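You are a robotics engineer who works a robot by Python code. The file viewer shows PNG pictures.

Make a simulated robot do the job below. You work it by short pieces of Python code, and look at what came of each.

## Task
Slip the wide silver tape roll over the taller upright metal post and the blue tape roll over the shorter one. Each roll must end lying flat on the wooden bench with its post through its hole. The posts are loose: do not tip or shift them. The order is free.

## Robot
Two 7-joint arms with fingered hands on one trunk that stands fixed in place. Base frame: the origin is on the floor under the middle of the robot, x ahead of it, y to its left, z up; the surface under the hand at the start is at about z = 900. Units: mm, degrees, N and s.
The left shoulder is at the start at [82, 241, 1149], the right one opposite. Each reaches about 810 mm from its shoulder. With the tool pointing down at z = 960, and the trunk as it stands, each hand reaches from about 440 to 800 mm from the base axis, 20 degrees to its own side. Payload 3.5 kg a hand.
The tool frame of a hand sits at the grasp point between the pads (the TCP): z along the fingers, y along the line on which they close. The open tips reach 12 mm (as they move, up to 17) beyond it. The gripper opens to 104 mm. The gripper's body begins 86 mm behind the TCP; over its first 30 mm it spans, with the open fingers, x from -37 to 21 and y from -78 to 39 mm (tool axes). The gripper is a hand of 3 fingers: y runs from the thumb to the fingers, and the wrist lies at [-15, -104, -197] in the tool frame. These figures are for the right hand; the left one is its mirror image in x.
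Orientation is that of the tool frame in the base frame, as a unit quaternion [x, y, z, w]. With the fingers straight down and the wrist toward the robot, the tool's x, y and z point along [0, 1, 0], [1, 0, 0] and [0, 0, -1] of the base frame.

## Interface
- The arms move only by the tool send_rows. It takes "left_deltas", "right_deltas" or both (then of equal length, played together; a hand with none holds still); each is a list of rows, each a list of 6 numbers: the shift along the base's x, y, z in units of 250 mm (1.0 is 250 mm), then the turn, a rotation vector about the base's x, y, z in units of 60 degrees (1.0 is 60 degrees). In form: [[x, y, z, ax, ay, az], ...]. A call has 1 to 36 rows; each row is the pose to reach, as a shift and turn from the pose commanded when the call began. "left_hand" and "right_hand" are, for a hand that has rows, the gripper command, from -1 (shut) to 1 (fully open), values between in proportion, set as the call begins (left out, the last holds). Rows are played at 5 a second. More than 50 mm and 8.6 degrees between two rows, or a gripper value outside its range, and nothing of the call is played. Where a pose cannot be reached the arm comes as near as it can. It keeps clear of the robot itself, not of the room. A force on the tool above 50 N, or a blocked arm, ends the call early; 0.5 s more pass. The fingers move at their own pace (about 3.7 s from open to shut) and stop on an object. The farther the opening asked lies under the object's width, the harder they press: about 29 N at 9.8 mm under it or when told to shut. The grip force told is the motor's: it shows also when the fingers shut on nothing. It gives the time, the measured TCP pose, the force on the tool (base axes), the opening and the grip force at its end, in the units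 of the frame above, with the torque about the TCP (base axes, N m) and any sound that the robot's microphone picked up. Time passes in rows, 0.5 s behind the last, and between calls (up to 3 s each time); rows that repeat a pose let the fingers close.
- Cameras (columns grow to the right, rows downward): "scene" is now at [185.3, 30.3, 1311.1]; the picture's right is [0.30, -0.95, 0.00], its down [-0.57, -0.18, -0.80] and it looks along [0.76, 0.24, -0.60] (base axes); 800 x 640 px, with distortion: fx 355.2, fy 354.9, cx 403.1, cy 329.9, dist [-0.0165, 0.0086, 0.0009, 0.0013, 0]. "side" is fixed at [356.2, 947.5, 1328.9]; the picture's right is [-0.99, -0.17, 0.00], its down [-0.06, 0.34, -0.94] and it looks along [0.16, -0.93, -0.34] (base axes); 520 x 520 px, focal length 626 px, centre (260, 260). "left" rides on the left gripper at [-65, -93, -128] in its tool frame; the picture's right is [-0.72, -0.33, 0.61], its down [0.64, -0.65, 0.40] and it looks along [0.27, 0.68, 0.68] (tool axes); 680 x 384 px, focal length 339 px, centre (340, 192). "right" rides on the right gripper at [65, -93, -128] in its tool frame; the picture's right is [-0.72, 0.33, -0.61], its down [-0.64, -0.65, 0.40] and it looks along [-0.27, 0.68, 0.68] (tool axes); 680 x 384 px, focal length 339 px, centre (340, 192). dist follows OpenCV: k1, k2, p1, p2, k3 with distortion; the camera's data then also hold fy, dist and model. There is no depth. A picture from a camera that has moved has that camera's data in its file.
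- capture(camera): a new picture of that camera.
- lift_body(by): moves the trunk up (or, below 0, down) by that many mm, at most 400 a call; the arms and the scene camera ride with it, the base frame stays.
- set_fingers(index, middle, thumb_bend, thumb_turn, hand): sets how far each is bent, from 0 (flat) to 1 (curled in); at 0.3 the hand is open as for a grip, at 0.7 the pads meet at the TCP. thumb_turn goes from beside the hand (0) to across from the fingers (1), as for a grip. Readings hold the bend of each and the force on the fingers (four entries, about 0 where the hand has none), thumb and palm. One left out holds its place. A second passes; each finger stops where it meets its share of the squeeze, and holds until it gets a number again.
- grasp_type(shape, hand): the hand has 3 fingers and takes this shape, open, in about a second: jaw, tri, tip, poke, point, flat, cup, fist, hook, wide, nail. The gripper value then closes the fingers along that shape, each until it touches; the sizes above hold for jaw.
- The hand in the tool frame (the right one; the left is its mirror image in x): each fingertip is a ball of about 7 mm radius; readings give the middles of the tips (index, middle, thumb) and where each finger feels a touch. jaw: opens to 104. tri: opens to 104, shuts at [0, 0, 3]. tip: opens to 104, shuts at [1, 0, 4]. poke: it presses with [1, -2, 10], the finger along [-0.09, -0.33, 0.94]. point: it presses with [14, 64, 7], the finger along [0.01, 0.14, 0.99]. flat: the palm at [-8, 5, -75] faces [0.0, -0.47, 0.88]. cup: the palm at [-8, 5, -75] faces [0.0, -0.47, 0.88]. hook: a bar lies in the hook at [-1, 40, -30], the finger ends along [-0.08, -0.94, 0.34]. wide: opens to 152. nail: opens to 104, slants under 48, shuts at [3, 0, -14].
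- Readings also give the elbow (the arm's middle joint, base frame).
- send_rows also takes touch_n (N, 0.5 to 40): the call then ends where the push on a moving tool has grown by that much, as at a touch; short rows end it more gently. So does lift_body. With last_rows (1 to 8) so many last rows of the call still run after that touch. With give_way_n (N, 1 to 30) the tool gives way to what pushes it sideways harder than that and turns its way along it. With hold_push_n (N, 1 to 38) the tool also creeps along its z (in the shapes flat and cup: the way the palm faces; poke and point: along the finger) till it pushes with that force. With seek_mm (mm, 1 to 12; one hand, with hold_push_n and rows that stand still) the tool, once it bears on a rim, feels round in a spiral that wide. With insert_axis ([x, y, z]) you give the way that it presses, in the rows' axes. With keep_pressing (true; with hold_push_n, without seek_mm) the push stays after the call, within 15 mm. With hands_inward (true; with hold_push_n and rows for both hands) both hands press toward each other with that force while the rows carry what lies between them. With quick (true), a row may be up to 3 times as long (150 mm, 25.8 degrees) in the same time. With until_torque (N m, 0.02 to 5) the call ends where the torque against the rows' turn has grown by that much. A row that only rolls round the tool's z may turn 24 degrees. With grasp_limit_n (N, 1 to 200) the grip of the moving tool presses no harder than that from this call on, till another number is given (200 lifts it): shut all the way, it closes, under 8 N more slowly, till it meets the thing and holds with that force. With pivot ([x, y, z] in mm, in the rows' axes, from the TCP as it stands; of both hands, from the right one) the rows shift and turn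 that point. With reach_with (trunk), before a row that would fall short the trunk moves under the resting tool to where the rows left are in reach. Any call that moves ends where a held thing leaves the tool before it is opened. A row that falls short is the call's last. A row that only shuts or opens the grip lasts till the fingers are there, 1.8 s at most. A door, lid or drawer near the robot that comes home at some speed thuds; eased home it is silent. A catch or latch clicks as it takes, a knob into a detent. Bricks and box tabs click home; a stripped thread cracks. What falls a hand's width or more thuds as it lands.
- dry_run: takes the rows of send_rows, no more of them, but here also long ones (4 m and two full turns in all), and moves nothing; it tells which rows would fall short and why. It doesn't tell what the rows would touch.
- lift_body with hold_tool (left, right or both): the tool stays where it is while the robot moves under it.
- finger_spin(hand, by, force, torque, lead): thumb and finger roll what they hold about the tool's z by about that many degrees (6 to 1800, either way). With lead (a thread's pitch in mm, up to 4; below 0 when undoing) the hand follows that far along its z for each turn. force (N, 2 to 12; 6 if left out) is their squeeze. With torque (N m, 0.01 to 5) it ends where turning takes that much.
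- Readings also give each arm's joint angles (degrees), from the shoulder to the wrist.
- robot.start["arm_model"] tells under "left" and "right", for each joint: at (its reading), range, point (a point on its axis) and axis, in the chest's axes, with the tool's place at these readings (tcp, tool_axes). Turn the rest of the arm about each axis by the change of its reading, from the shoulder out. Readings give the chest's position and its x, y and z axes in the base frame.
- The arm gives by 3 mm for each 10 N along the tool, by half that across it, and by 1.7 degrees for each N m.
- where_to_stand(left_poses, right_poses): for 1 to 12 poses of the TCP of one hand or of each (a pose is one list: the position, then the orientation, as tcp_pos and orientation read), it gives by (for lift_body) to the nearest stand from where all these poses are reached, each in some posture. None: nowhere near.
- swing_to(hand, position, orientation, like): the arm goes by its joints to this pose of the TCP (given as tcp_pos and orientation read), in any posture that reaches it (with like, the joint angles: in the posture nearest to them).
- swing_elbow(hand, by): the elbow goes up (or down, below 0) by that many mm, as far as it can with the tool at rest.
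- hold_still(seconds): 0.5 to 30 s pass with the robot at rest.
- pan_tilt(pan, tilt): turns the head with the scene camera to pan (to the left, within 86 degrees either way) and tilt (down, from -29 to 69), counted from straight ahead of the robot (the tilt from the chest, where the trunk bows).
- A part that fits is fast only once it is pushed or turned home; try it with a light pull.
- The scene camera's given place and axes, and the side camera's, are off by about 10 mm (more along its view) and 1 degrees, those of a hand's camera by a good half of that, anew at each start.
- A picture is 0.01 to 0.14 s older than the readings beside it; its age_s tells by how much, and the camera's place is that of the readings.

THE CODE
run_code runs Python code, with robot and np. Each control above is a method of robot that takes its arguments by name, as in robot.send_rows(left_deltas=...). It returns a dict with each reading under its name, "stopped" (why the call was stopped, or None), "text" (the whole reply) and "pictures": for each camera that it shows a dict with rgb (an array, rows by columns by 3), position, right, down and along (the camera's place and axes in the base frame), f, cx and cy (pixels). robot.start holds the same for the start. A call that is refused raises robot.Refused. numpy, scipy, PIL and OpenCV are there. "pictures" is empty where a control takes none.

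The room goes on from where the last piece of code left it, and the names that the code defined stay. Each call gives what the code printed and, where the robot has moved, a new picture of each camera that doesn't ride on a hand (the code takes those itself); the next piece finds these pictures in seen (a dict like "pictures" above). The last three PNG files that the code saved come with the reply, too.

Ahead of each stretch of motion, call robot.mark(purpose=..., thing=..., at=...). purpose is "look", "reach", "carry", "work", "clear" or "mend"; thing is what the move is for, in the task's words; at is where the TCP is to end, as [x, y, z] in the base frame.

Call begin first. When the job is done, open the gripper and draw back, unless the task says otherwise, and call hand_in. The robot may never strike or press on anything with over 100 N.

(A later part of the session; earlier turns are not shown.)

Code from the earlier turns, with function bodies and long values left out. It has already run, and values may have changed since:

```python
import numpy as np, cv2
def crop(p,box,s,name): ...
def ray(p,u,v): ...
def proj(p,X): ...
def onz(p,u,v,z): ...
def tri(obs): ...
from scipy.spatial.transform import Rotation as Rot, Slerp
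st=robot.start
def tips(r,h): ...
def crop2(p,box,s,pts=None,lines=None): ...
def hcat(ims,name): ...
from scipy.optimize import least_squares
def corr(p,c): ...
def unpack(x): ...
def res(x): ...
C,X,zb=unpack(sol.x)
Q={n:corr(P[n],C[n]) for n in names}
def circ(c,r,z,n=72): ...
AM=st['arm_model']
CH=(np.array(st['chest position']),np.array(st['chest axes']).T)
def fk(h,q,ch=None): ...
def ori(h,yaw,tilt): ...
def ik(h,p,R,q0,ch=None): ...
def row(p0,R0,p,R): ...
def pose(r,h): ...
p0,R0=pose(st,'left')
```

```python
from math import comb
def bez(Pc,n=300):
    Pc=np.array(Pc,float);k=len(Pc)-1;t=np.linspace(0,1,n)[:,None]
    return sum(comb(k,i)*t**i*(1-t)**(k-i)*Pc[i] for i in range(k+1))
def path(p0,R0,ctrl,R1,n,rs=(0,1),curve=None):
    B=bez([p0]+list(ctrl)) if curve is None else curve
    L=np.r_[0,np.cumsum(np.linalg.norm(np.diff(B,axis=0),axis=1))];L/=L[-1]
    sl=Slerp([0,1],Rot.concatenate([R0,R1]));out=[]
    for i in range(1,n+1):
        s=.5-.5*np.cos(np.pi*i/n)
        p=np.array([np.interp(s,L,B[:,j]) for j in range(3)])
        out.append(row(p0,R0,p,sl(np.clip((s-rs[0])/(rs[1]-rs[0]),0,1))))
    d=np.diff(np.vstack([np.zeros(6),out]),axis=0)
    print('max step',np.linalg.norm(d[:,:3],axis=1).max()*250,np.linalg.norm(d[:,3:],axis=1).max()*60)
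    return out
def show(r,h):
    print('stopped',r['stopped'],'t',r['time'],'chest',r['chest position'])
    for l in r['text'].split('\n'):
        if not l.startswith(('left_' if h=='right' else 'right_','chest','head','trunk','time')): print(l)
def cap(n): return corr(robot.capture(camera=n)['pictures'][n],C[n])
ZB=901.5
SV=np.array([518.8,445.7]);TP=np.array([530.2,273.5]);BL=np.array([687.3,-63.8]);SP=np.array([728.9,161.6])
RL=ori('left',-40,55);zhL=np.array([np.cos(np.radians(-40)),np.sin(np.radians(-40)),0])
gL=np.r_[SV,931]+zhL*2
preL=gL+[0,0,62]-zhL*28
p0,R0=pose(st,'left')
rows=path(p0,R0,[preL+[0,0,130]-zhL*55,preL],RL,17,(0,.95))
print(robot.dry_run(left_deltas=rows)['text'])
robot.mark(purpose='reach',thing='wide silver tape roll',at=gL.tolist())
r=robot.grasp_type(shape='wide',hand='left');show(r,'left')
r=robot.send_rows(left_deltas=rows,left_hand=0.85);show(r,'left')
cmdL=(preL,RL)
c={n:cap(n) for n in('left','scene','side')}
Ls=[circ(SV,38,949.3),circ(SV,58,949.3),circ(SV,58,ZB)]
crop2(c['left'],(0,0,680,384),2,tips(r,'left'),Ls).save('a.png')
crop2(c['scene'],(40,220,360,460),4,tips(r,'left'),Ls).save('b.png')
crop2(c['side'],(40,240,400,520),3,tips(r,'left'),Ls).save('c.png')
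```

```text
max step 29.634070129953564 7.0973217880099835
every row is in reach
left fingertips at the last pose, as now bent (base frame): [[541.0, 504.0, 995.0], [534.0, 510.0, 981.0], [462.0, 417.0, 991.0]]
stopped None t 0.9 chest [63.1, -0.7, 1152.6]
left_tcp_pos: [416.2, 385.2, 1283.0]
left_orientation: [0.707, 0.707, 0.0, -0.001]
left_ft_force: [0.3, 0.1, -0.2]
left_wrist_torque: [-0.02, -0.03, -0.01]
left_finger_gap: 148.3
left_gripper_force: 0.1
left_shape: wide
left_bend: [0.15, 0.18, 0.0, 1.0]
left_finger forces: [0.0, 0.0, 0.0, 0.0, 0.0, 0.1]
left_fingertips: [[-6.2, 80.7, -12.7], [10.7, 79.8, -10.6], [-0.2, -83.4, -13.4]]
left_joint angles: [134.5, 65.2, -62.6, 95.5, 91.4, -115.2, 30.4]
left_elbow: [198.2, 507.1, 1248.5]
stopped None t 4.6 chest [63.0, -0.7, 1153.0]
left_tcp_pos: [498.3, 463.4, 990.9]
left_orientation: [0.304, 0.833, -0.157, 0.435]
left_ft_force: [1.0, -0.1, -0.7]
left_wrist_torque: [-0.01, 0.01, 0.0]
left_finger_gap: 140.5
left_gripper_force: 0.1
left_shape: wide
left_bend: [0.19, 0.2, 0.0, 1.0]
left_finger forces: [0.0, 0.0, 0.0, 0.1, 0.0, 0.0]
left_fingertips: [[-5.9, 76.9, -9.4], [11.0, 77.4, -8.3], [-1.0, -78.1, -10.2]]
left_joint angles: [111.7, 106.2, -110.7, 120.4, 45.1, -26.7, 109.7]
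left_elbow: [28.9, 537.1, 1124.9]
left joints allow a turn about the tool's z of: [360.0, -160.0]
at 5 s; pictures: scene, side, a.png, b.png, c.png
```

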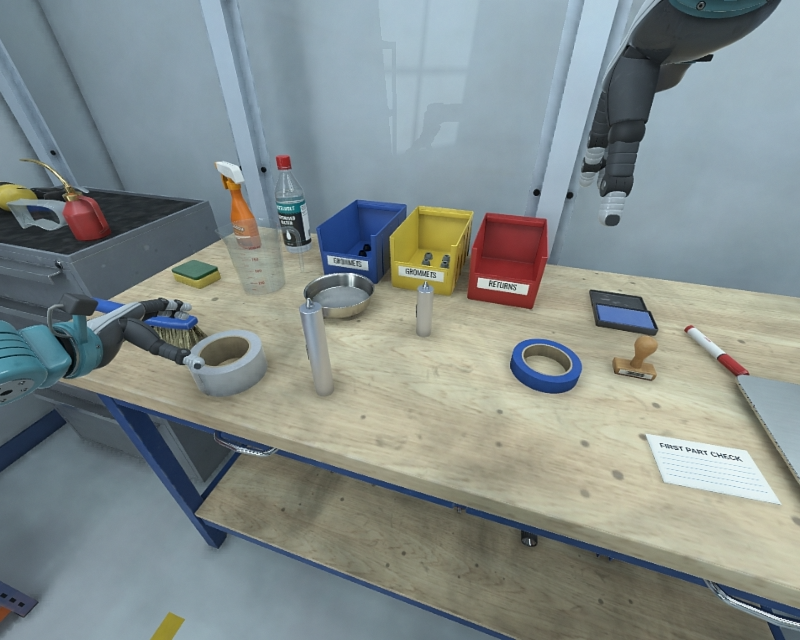

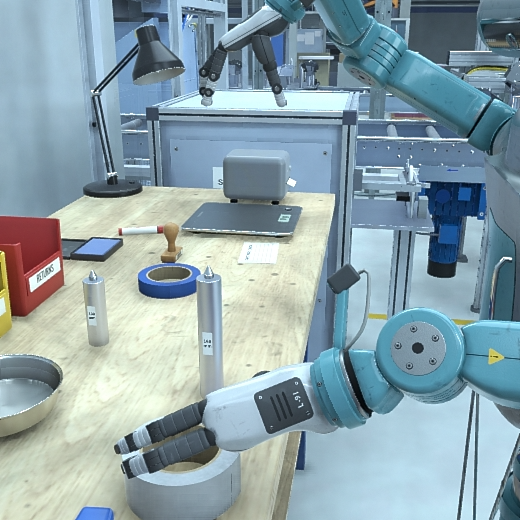

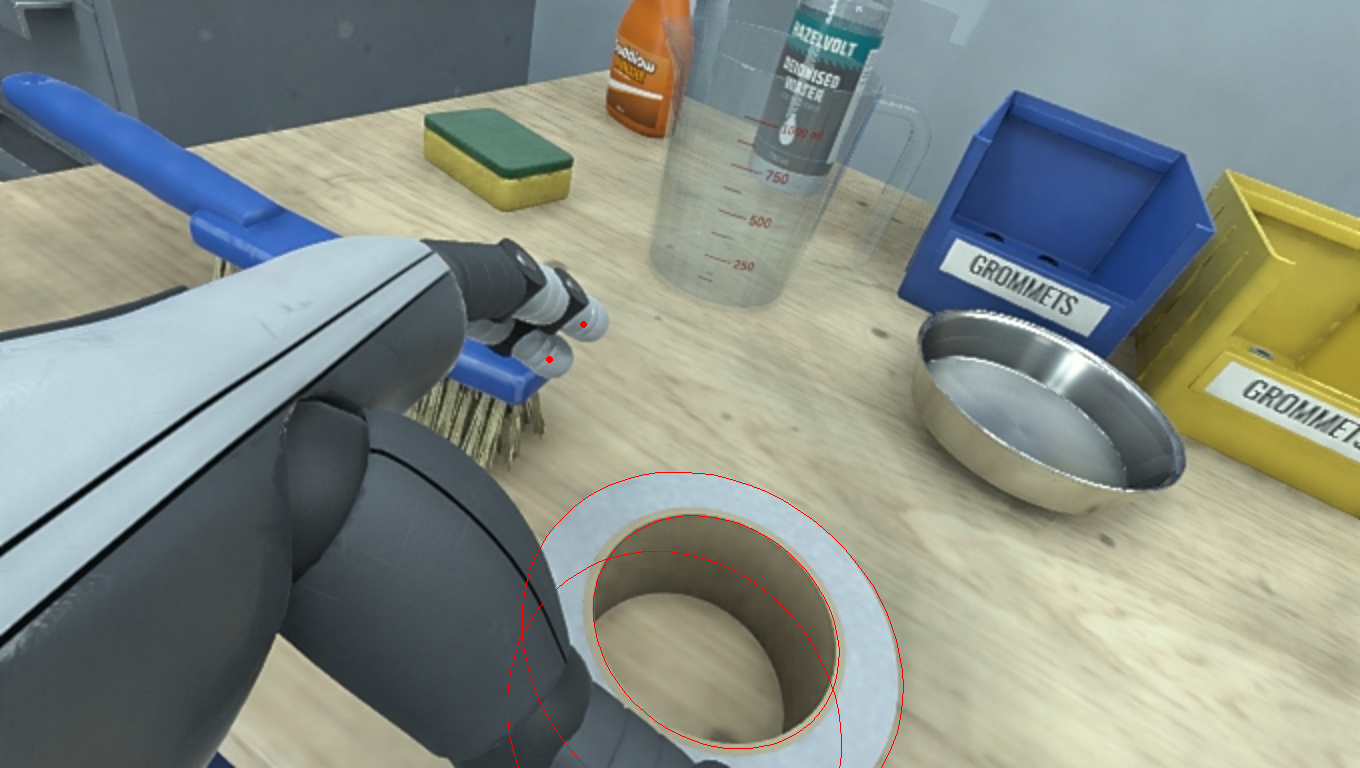

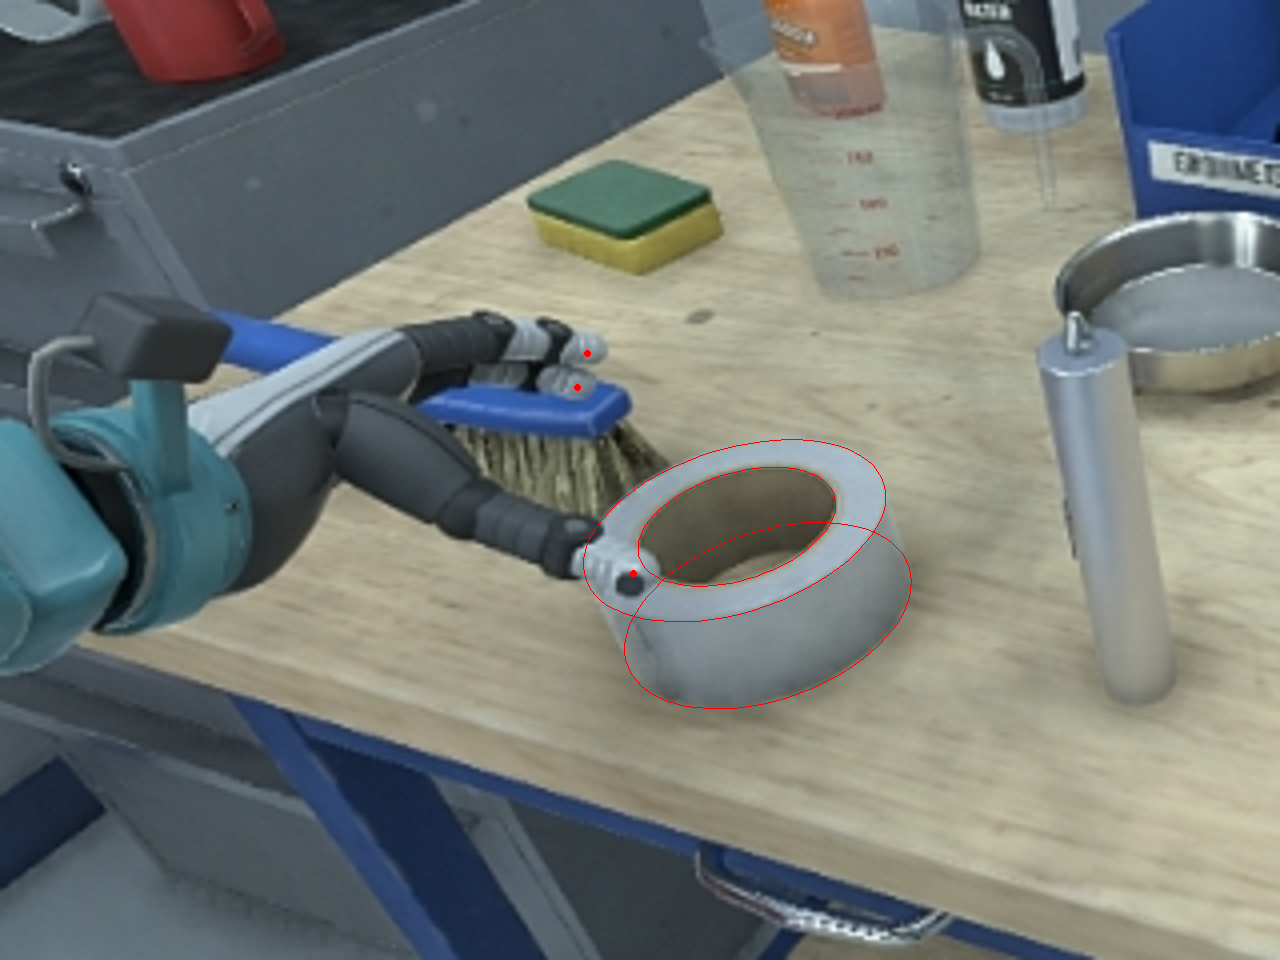

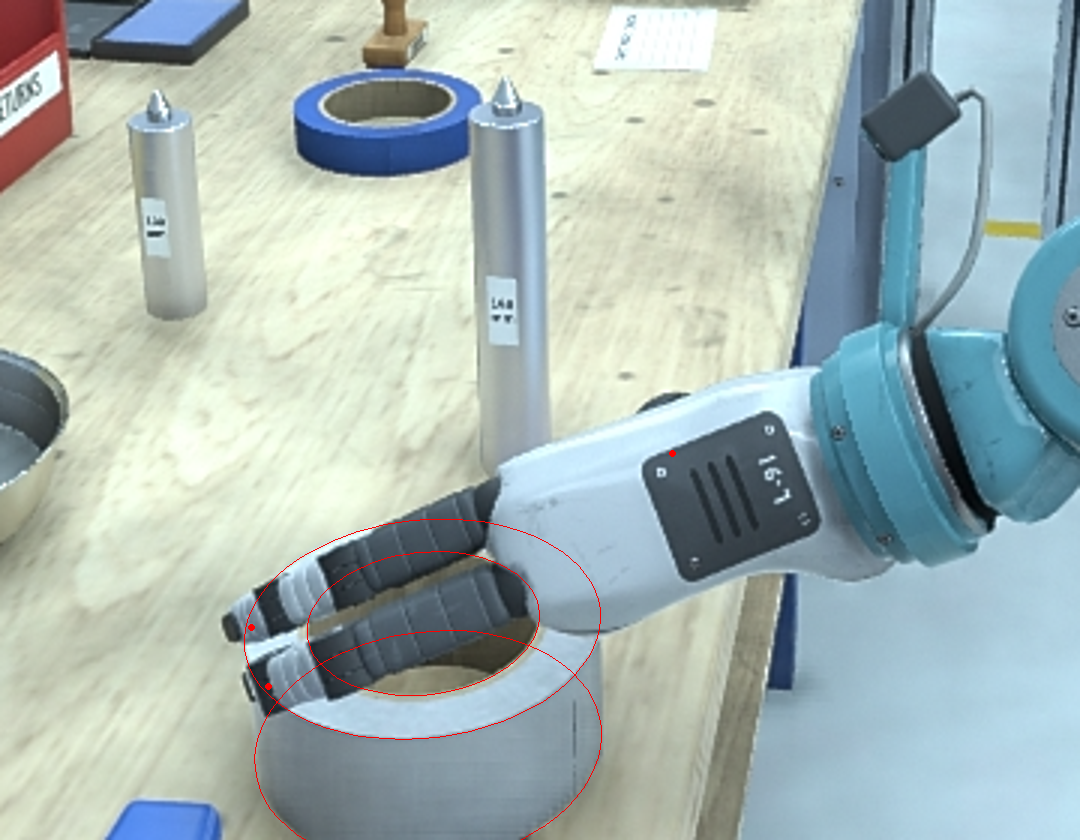

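```python
gL=np.r_[SV,932]+zhL*2.5
rows=path(*cmdL,[gL+[0,0,25]-zhL*6,gL],RL,7)
r=robot.send_rows(left_deltas=rows);show(r,'left');cmdL=(gL,RL)
assert r['stopped'] is None and max(r['left_finger forces'])<1
F0L=np.array(r['left_ft_force'])
r=robot.send_rows(left_deltas=[[0]*6],left_hand=-1,grasp_limit_n=22);show(r,'left')
c={n:cap(n) for n in('left','scene','side')}
crop2(c['left'],(0,0,680,384),2,tips(r,'left'),Ls).save('a.png')
crop2(c['scene'],(40,220,360,460),4,tips(r,'left'),Ls).save('b.png')
crop2(c['side'],(40,240,400,520),3,tips(r,'left'),Ls).save('c.png')
print(tips(r,'left'))
```

```text
max step 15.040160618462744 0.0
stopped None t 6.5 chest [63.1, -0.8, 1152.8]
left_tcp_pos: [520.4, 444.2, 930.7]
left_orientation: [0.304, 0.833, -0.157, 0.435]
left_ft_force: [-1.0, -0.8, -1.0]
left_wrist_torque: [0.03, 0.01, -0.02]
left_finger_gap: 140.5
left_gripper_force: 0.1
left_shape: wide
left_bend: [0.19, 0.2, 0.0, 1.0]
left_finger forces: [0.1, 0.0, 0.1, 0.0, 0.2, 0.1]
left_fingertips: [[-5.9, 76.9, -9.4], [11.0, 77.4, -8.3], [-1.0, -78.1, -10.2]]
left_joint angles: [114.0, 97.6, -126.3, 116.2, 12.6, -23.3, 142.0]
left_elbow: [69.6, 542.4, 1129.9]
left joints allow a turn about the tool's z of: [20.0, -160.0]
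stopped None t 8.4 chest [63.0, -0.7, 1152.8]
left_tcp_pos: [519.3, 445.2, 931.7]
left_orientation: [0.304, 0.833, -0.157, 0.435]
left_ft_force: [-1.5, 0.6, 2.0]
left_mean force: [-0.13, 0.23, 0.22]
left_wrist_torque: [0.08, -0.17, 0.07]
left_finger_gap: 112.5
left_gripper_force: 22.4
left_shape: wide
left_bend: [0.32, 0.32, 0.16, 0.98]
left_finger forces: [12.7, 8.8, 0.0, 0.0, 22.1, 0.0]
left_fingertips: [[-5.8, 58.9, 1.2], [11.2, 56.5, 3.5], [-1.8, -63.9, -1.4]]
left_touch: [[-7.8, 53.1, -12.3], [11.6, 51.7, 4.1], [-1.7, -57.8, -11.0]]
left_joint angles: [114.3, 97.7, -126.5, 116.3, 12.2, -23.3, 142.2]
left_elbow: [66.6, 540.7, 1127.9]
left joints allow a turn about the tool's z of: [20.0, -160.0]
[[560.46 487.54 935.94]
 [552.94 490.78 920.68]
 [478.12 396.33 933.79]]
at 8 s; pictures: scene, side, a.png, b.png, c.png
```

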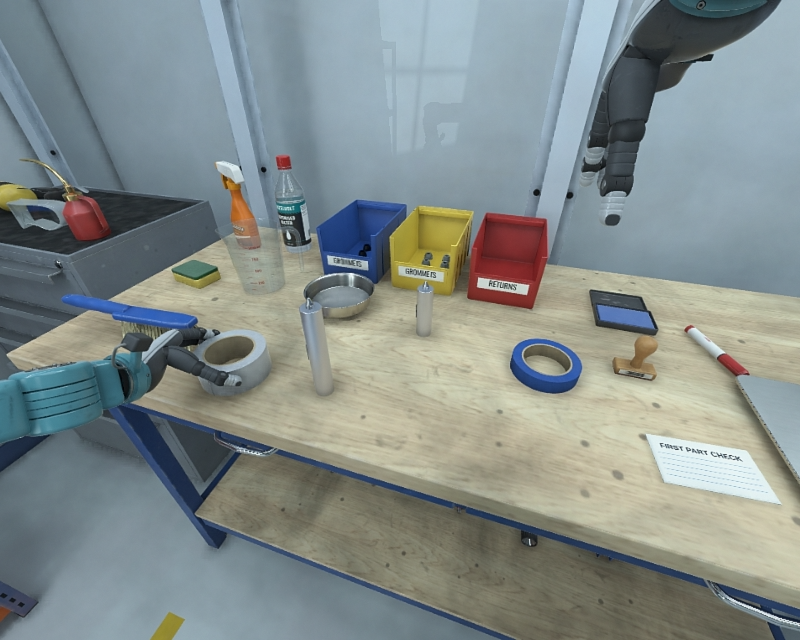

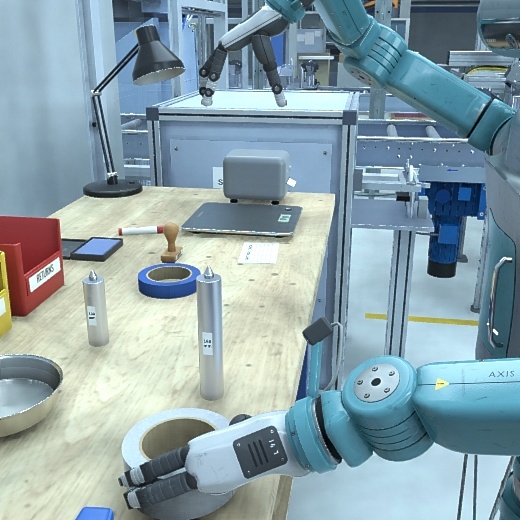

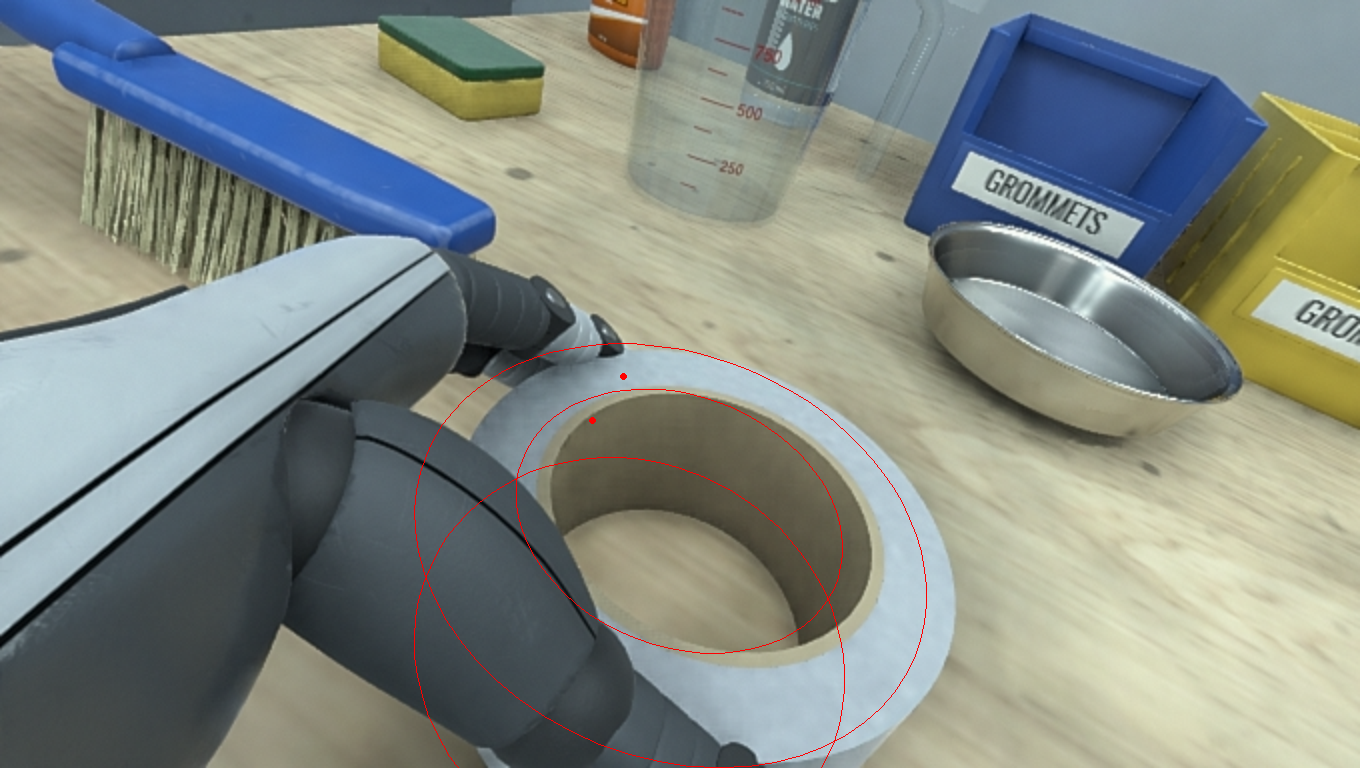

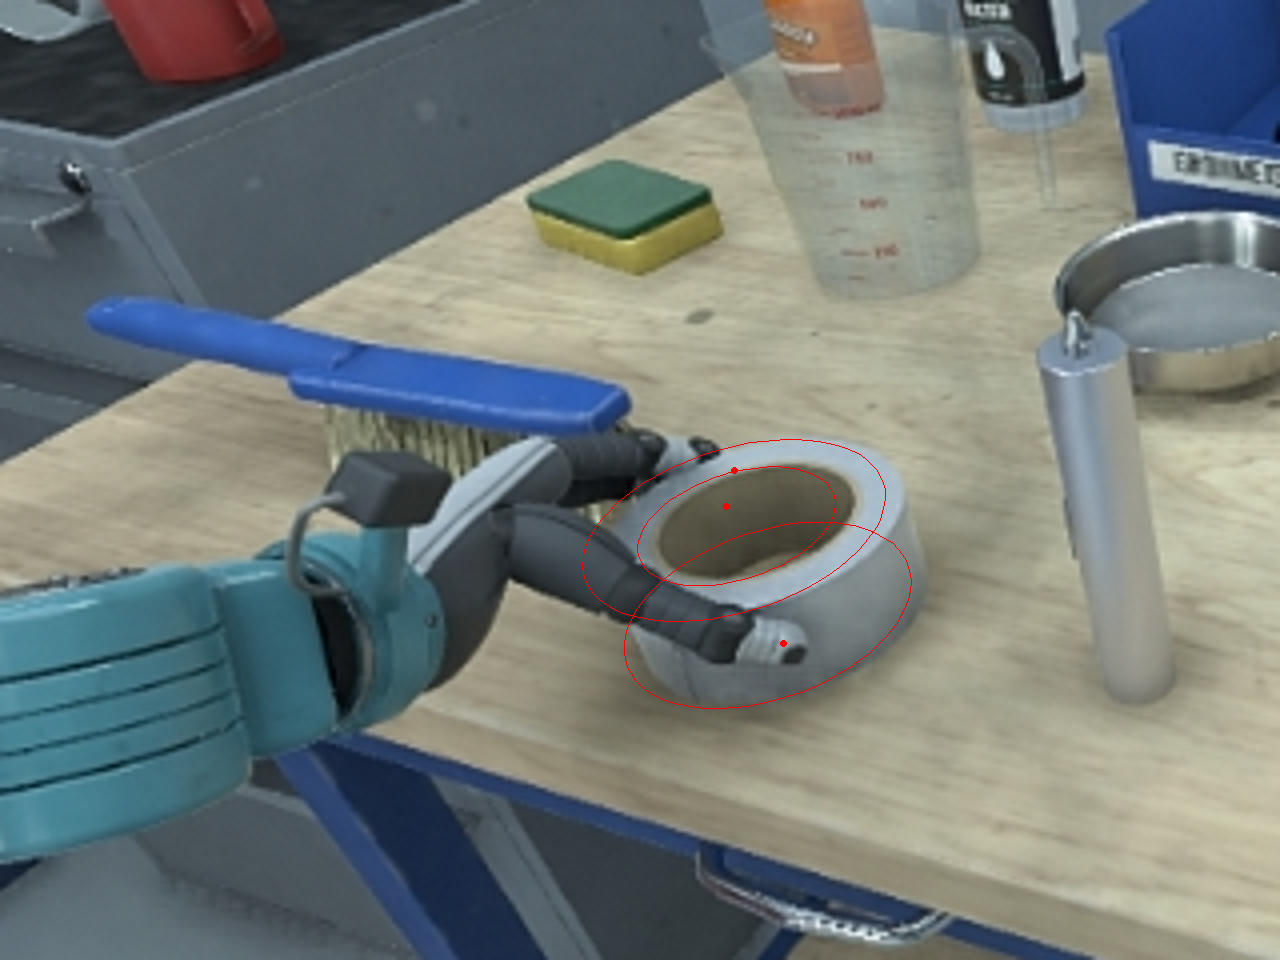

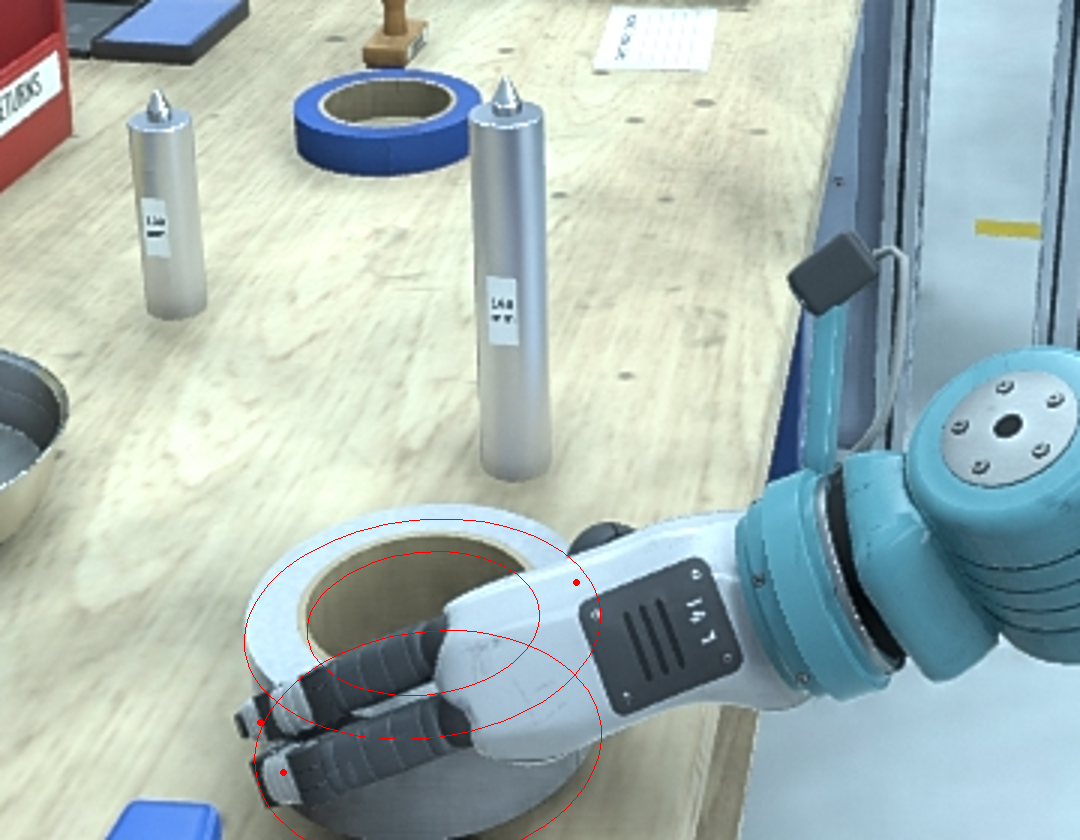

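```python
from scipy.ndimage import map_coordinates, gaussian_filter
def ring(x,rad,dz,n=90):
    a=np.linspace(0,2*np.pi,n+1);R=Rot.from_rotvec(np.radians([x[3],x[4],0]))
    return R.apply(np.stack([rad*np.cos(a),rad*np.sin(a),np.full(n+1,dz)],1))+x[:3]
def fitroll(cs,x,Ro,H,wins=(5,4,3,2,2)):
    # x: roll middle xyz, tilt about x, y (deg)
    x=np.array(x,float)
    ims={n:gaussian_filter(p['rgb'].astype(float),(.6,.6,0)) for n,p in cs.items()}
    for w in wins:
        M=[]
        for n,p in cs.items():
            for rad in(38,Ro):
                q=proj(p,ring(x,rad,H/2));t=np.gradient(q,axis=0);nn=np.stack([t[:,1],-t[:,0]],1);nn/=np.linalg.norm(nn,axis=1)[:,None]
                s=np.arange(-w,w+.01,.25)*(1.5 if n in('left','right') else 1)
                G=q[:,None]+s[None,:,None]*nn[:,None]
                V=np.stack([map_coordinates(ims[n][...,k],[G[...,1]-.5,G[...,0]-.5],order=1,mode='nearest') for k in range(3)],-1)
                g=np.linalg.norm(np.gradient(V,axis=1),axis=2)/(s[1]-s[0]);j=g.argmax(1)
                hh,ww=p['rgb'].shape[:2]
                ok=(g.max(1)>10)&(j>0)&(j<len(s)-1)&(q[:,0]>3)&(q[:,0]<ww-3)&(q[:,1]>3)&(q[:,1]<hh-3)
                M.append((p,rad,ok,G[np.arange(len(j)),j],nn))
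        f=lambda x:np.concatenate([((proj(p,ring(x,rad,H/2))-e)*nn).sum(1)[ok] for p,rad,ok,e,nn in M])
        s_=least_squares(f,x,loss='cauchy',f_scale=.25*w);x=s_.x
    print('roll',x,'median px',np.median(abs(s_.fun)).round(2),len(s_.fun))
    return x
def rl(x,Ro,H): return [ring(x,38,H/2),ring(x,Ro,H/2),ring(x,Ro,-H/2),ring(x,38,-H/2)]
print(tri([(c['left'],712/2,522/2),(c['scene'],40+757/4,220+521/4)]))
xs=fitroll(c,[522,439,927,0,0],58,48)
crop2(c['left'],(0,0,680,384),2,None,rl(xs,58,48)).save('a.png')
hcat([crop2(c['scene'],(150,290,310,420),5,None,rl(xs,58,48)),crop2(c['side'],(100,390,260,520),5,None,rl(xs,58,48))],'b.png')
p,R=pose(r,'left');print(R.inv().apply(xs[:3]-p),(xs[:3]-p)@zhL)
```

```text
(array([519.4, 437.6, 949.4]), [2.1, 2.1])
roll [522.02 439.46 925.97  -0.41   1.42] median px 0.37 422
[ 1.38 -2.67  8.01] 5.774335655782431
at 8 s; pictures: a.png, b.png
```

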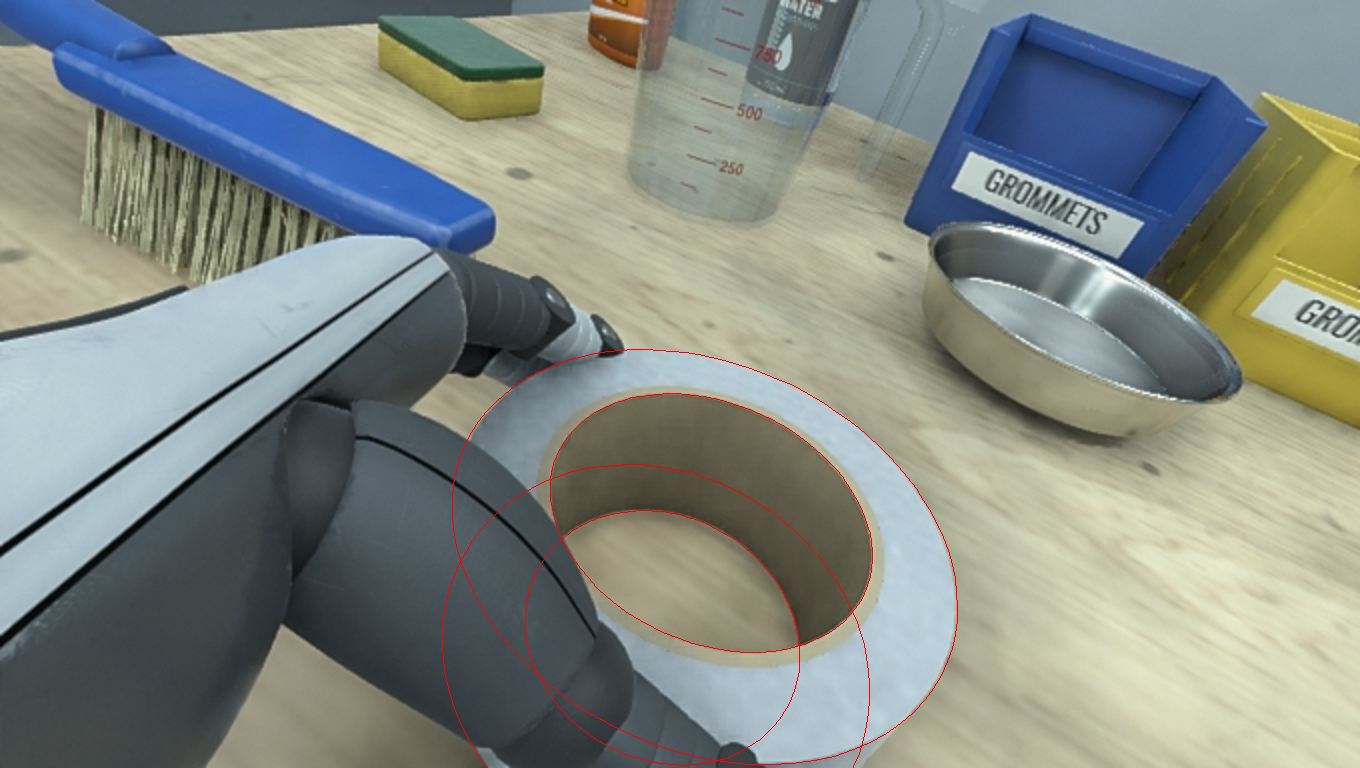

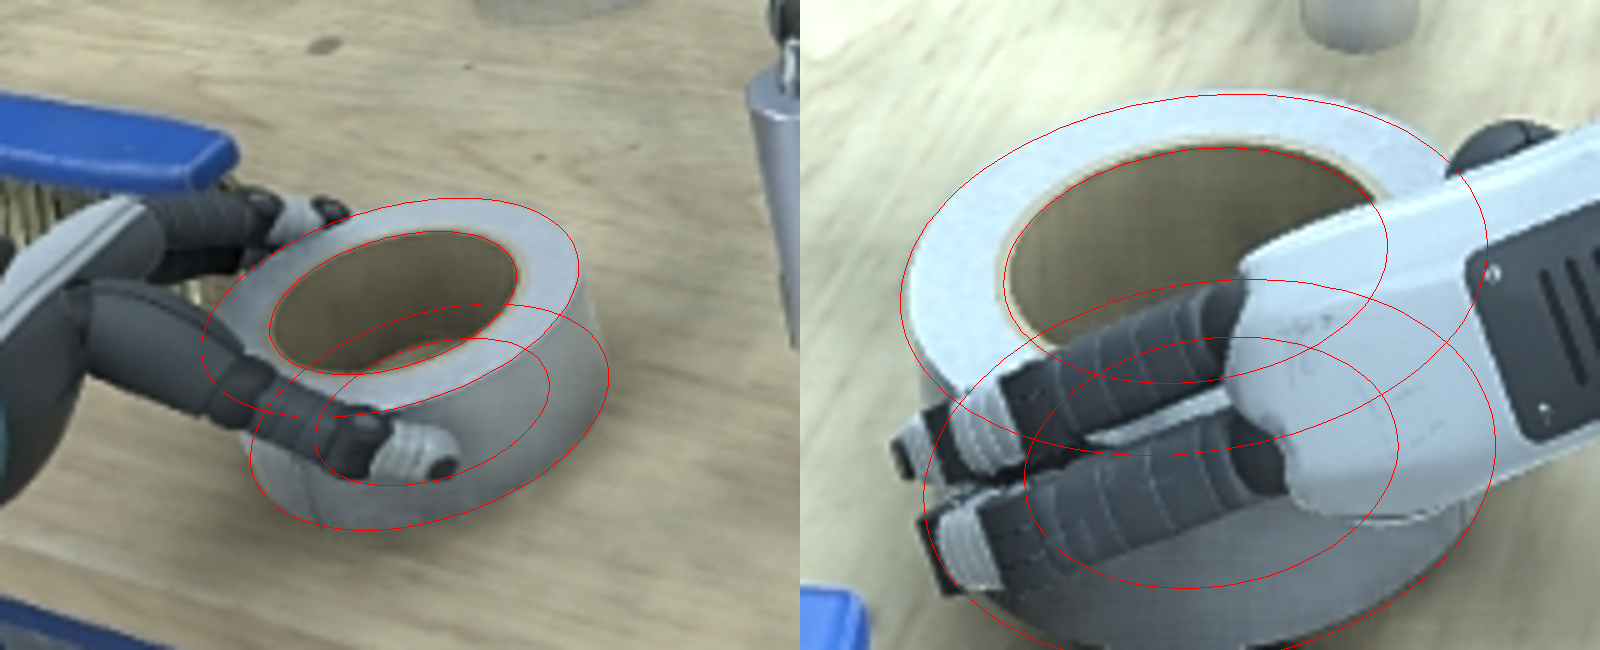

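```python
offL=R.inv().apply(xs[:3]-p)
RL2=ori('left',-48,55)
endL=np.r_[TP,xs[2]]-RL2.apply(offL)
robot.mark(purpose='carry',thing='wide silver tape roll',at=endL.tolist())
upL=gL+[0,0,40]
r=robot.send_rows(left_deltas=path(*cmdL,[upL],RL,4));show(r,'left');cmdL=(upL,RL)
c={n:cap(n) for n in('left','scene','side')}
p,R=pose(r,'left')
xs=fitroll(c,np.r_[p+R.apply(offL),0,0],58,48)
print(R.inv().apply(xs[:3]-p))
crop2(c['left'],(0,0,680,384),2,None,rl(xs,58,48)).save('a.png')
hcat([crop2(c['scene'],(140,270,300,400),5,None,rl(xs,58,48)),crop2(c['side'],(100,370,260,500),5,None,rl(xs,58,48))],'b.png')
```

```text
max step 14.142135623730953 0.0
stopped None t 9.6 chest [63.3, -0.6, 1152.8]
left_tcp_pos: [520.4, 444.9, 971.7]
left_orientation: [0.304, 0.834, -0.156, 0.433]
left_ft_force: [0.5, 0.7, -2.5]
left_wrist_torque: [0.02, 0.01, 0.01]
left_finger_gap: 111.1
left_gripper_force: 22.1
left_shape: wide
left_bend: [0.32, 0.32, 0.18, 0.97]
left_finger forces: [15.8, 10.9, 0.0, 0.1, 27.7, 0.1]
left_fingertips: [[-6.4, 57.8, 2.4], [11.2, 56.5, 3.5], [1.1, -63.4, -0.9]]
left_touch: [[-8.8, 51.5, -13.8], [11.0, 51.7, 4.4], [0.6, -58.2, -12.9]]
left_joint angles: [110.3, 99.9, -114.7, 119.1, 30.2, -26.7, 126.0]
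left_elbow: [60.1, 541.1, 1133.1]
left joints allow a turn about the tool's z of: [30.0, -160.0]
roll [521.18 438.57 962.85   2.78   5.1 ] median px 0.44 414
[ 4.53 -4.38  8.9 ]
at 10 s; pictures: scene, side, a.png, b.png
```

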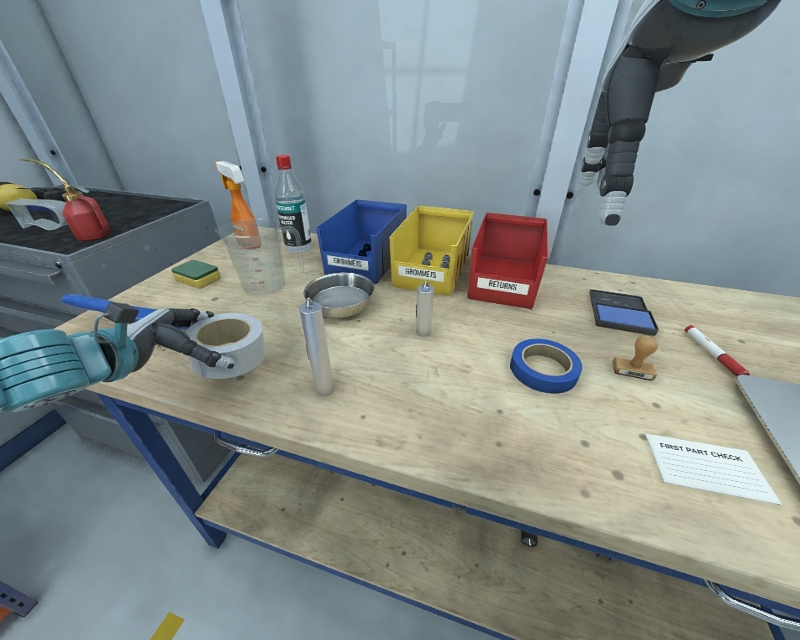

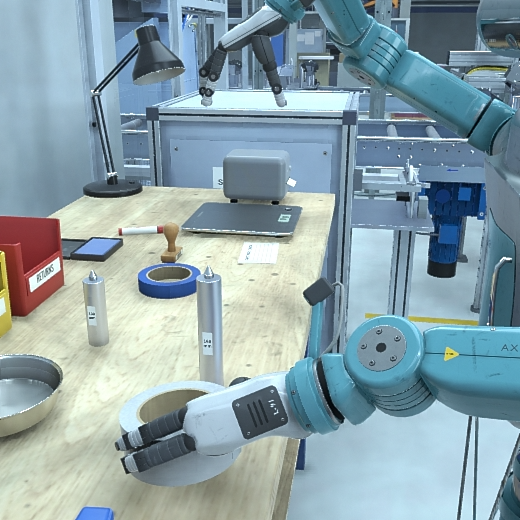

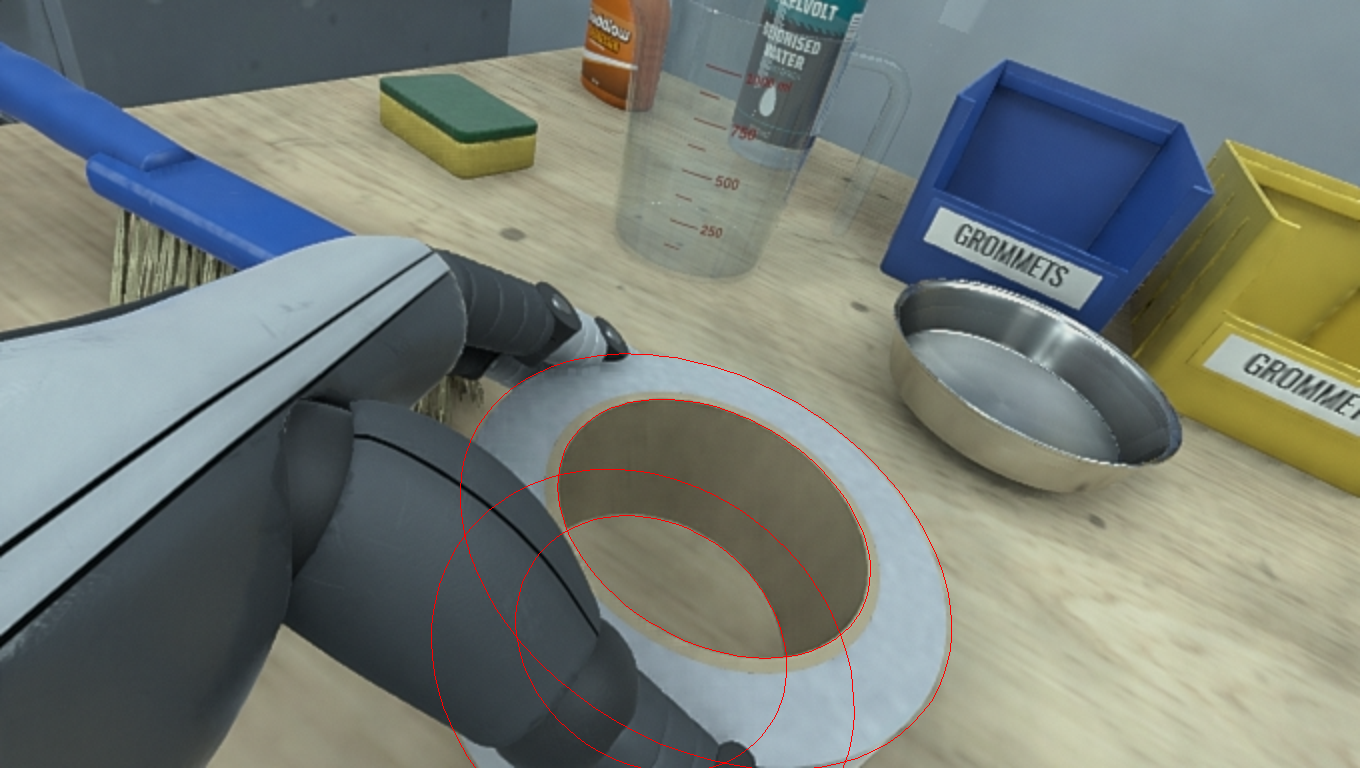

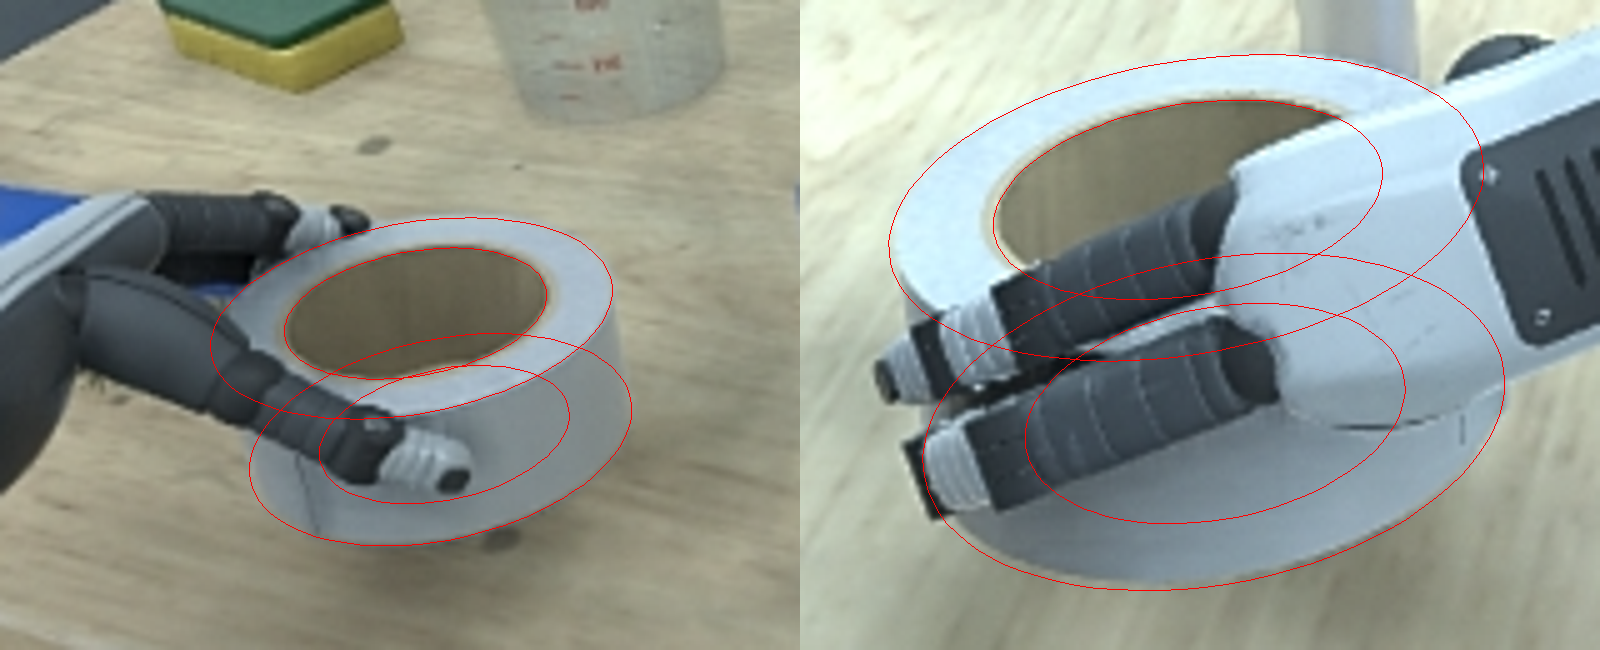

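```python
for i in range(2):
    rr=robot.capture(camera='left');print({k:rr.get(k) for k in('time','left_finger_gap','left_fingertips','left_touch','left_finger forces')})
    c={n:cap(n) for n in('left','scene','side')}
    xs2=fitroll(c,xs,58,48)
```

```text
{'time': None, 'left_finger_gap': None, 'left_fingertips': None, 'left_touch': None, 'left_finger forces': None}
roll [521.14 438.62 962.84   2.8    5.12] median px 0.43 416
{'time': None, 'left_finger_gap': None, 'left_fingertips': None, 'left_touch': None, 'left_finger forces': None}
roll [521.19 438.7  962.78   2.83   5.1 ] median px 0.46 421
at 10 s; pictures: none, as the robot has not moved
```

```python
offL=R.inv().apply(xs[:3]-p)
lev=Rot.from_rotvec(np.radians([xs[3],xs[4]-0.7,0])).inv()
RL2=Rot.from_euler('z',-8,degrees=True)*lev*RL
overL=np.r_[TP,1124]-RL2.apply(offL)
rows=path(*cmdL,[upL+[0,0,150],np.r_[upL[:2],overL[2]+25]+[3,-45,0],overL+[0,25,18],overL],RL2,16,(0,.8))
for w in rows:
    m=upL+np.array(w[:3])*250+RL2.apply(offL);print(round(np.linalg.norm(m[:2]-TP)-73),round(m[2]-24-1076),end=' | ')
endL=np.r_[TP,926]-RL2.apply(offL)
t=robot.dry_run(left_deltas=rows+[row(*cmdL,endL,RL2)])['text'];print(t)
assert t.startswith('every row')
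r=robot.send_rows(left_deltas=rows);show(r,'left');cmdL=(overL,RL2)
c={n:cap(n) for n in('left','scene','side')}
p,R=pose(r,'left')
xs=fitroll(c,np.r_[p+R.apply(offL),0,0],58,48)
print(R.inv().apply(xs[:3]-p),overL)
PL=[circ(TP,15,902.4),circ(TP,15,1060.3),circ(SP,15,902.4),circ(SP,15,1000.2)]
crop2(c['left'],(0,0,680,384),2,None,rl(xs,58,48)+PL).save('a.png')
hcat([crop2(c['scene'],(210,200,390,410),4,None,rl(xs,58,48)+PL),crop2(c['side'],(120,170,340,420),4,None,rl(xs,58,48)+PL)],'b.png')
```

```text
max step 28.02990831652924 1.1636015312920174
91 -134 | 91 -125 | 90 -112 | 89 -94 | 87 -73 | 82 -48 | 73 -23 | 59 1 | 38 20 | 13 31 | -11 36 | -33 35 | -51 33 | -63 29 | -71 26 | -73 24 | every row is in reach
left fingertips at the last pose, as now bent (base frame): [[576.0, 316.0, 938.0], [571.0, 321.0, 923.0], [481.0, 239.0, 932.0]]
stopped None t 13.1 chest [63.3, -0.6, 1152.8]
left_tcp_pos: [531.1, 281.4, 1131.3]
left_orientation: [0.352, 0.789, -0.198, 0.462]
left_ft_force: [-0.4, -0.2, -2.7]
left_wrist_torque: [0.01, -0.01, -0.01]
left_finger_gap: 110.9
left_gripper_force: 21.6
left_shape: wide
left_bend: [0.33, 0.32, 0.19, 0.97]
left_finger forces: [15.8, 11.5, 0.1, 0.1, 27.4, 0.1]
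left_fingertips: [[-6.4, 57.8, 2.4], [10.8, 56.6, 4.6], [-0.3, -65.1, -0.3]]
left_touch: [[-6.9, 51.9, -9.4], [10.7, 51.8, 5.1], [-0.6, -59.0, -12.9]]
left_joint angles: [108.7, 84.5, -83.8, 134.7, 48.5, -54.5, 128.6]
left_elbow: [138.3, 536.9, 1161.2]
left joints allow a turn about the tool's z of: [50.0, -90.0]
roll [ 529.97  274.42 1123.88    0.18    0.95] median px 0.44 364
[ 4.21 -5.63  7.46] [ 529.72  280.42 1132.41]
at 13 s; pictures: scene, side, a.png, b.png
```

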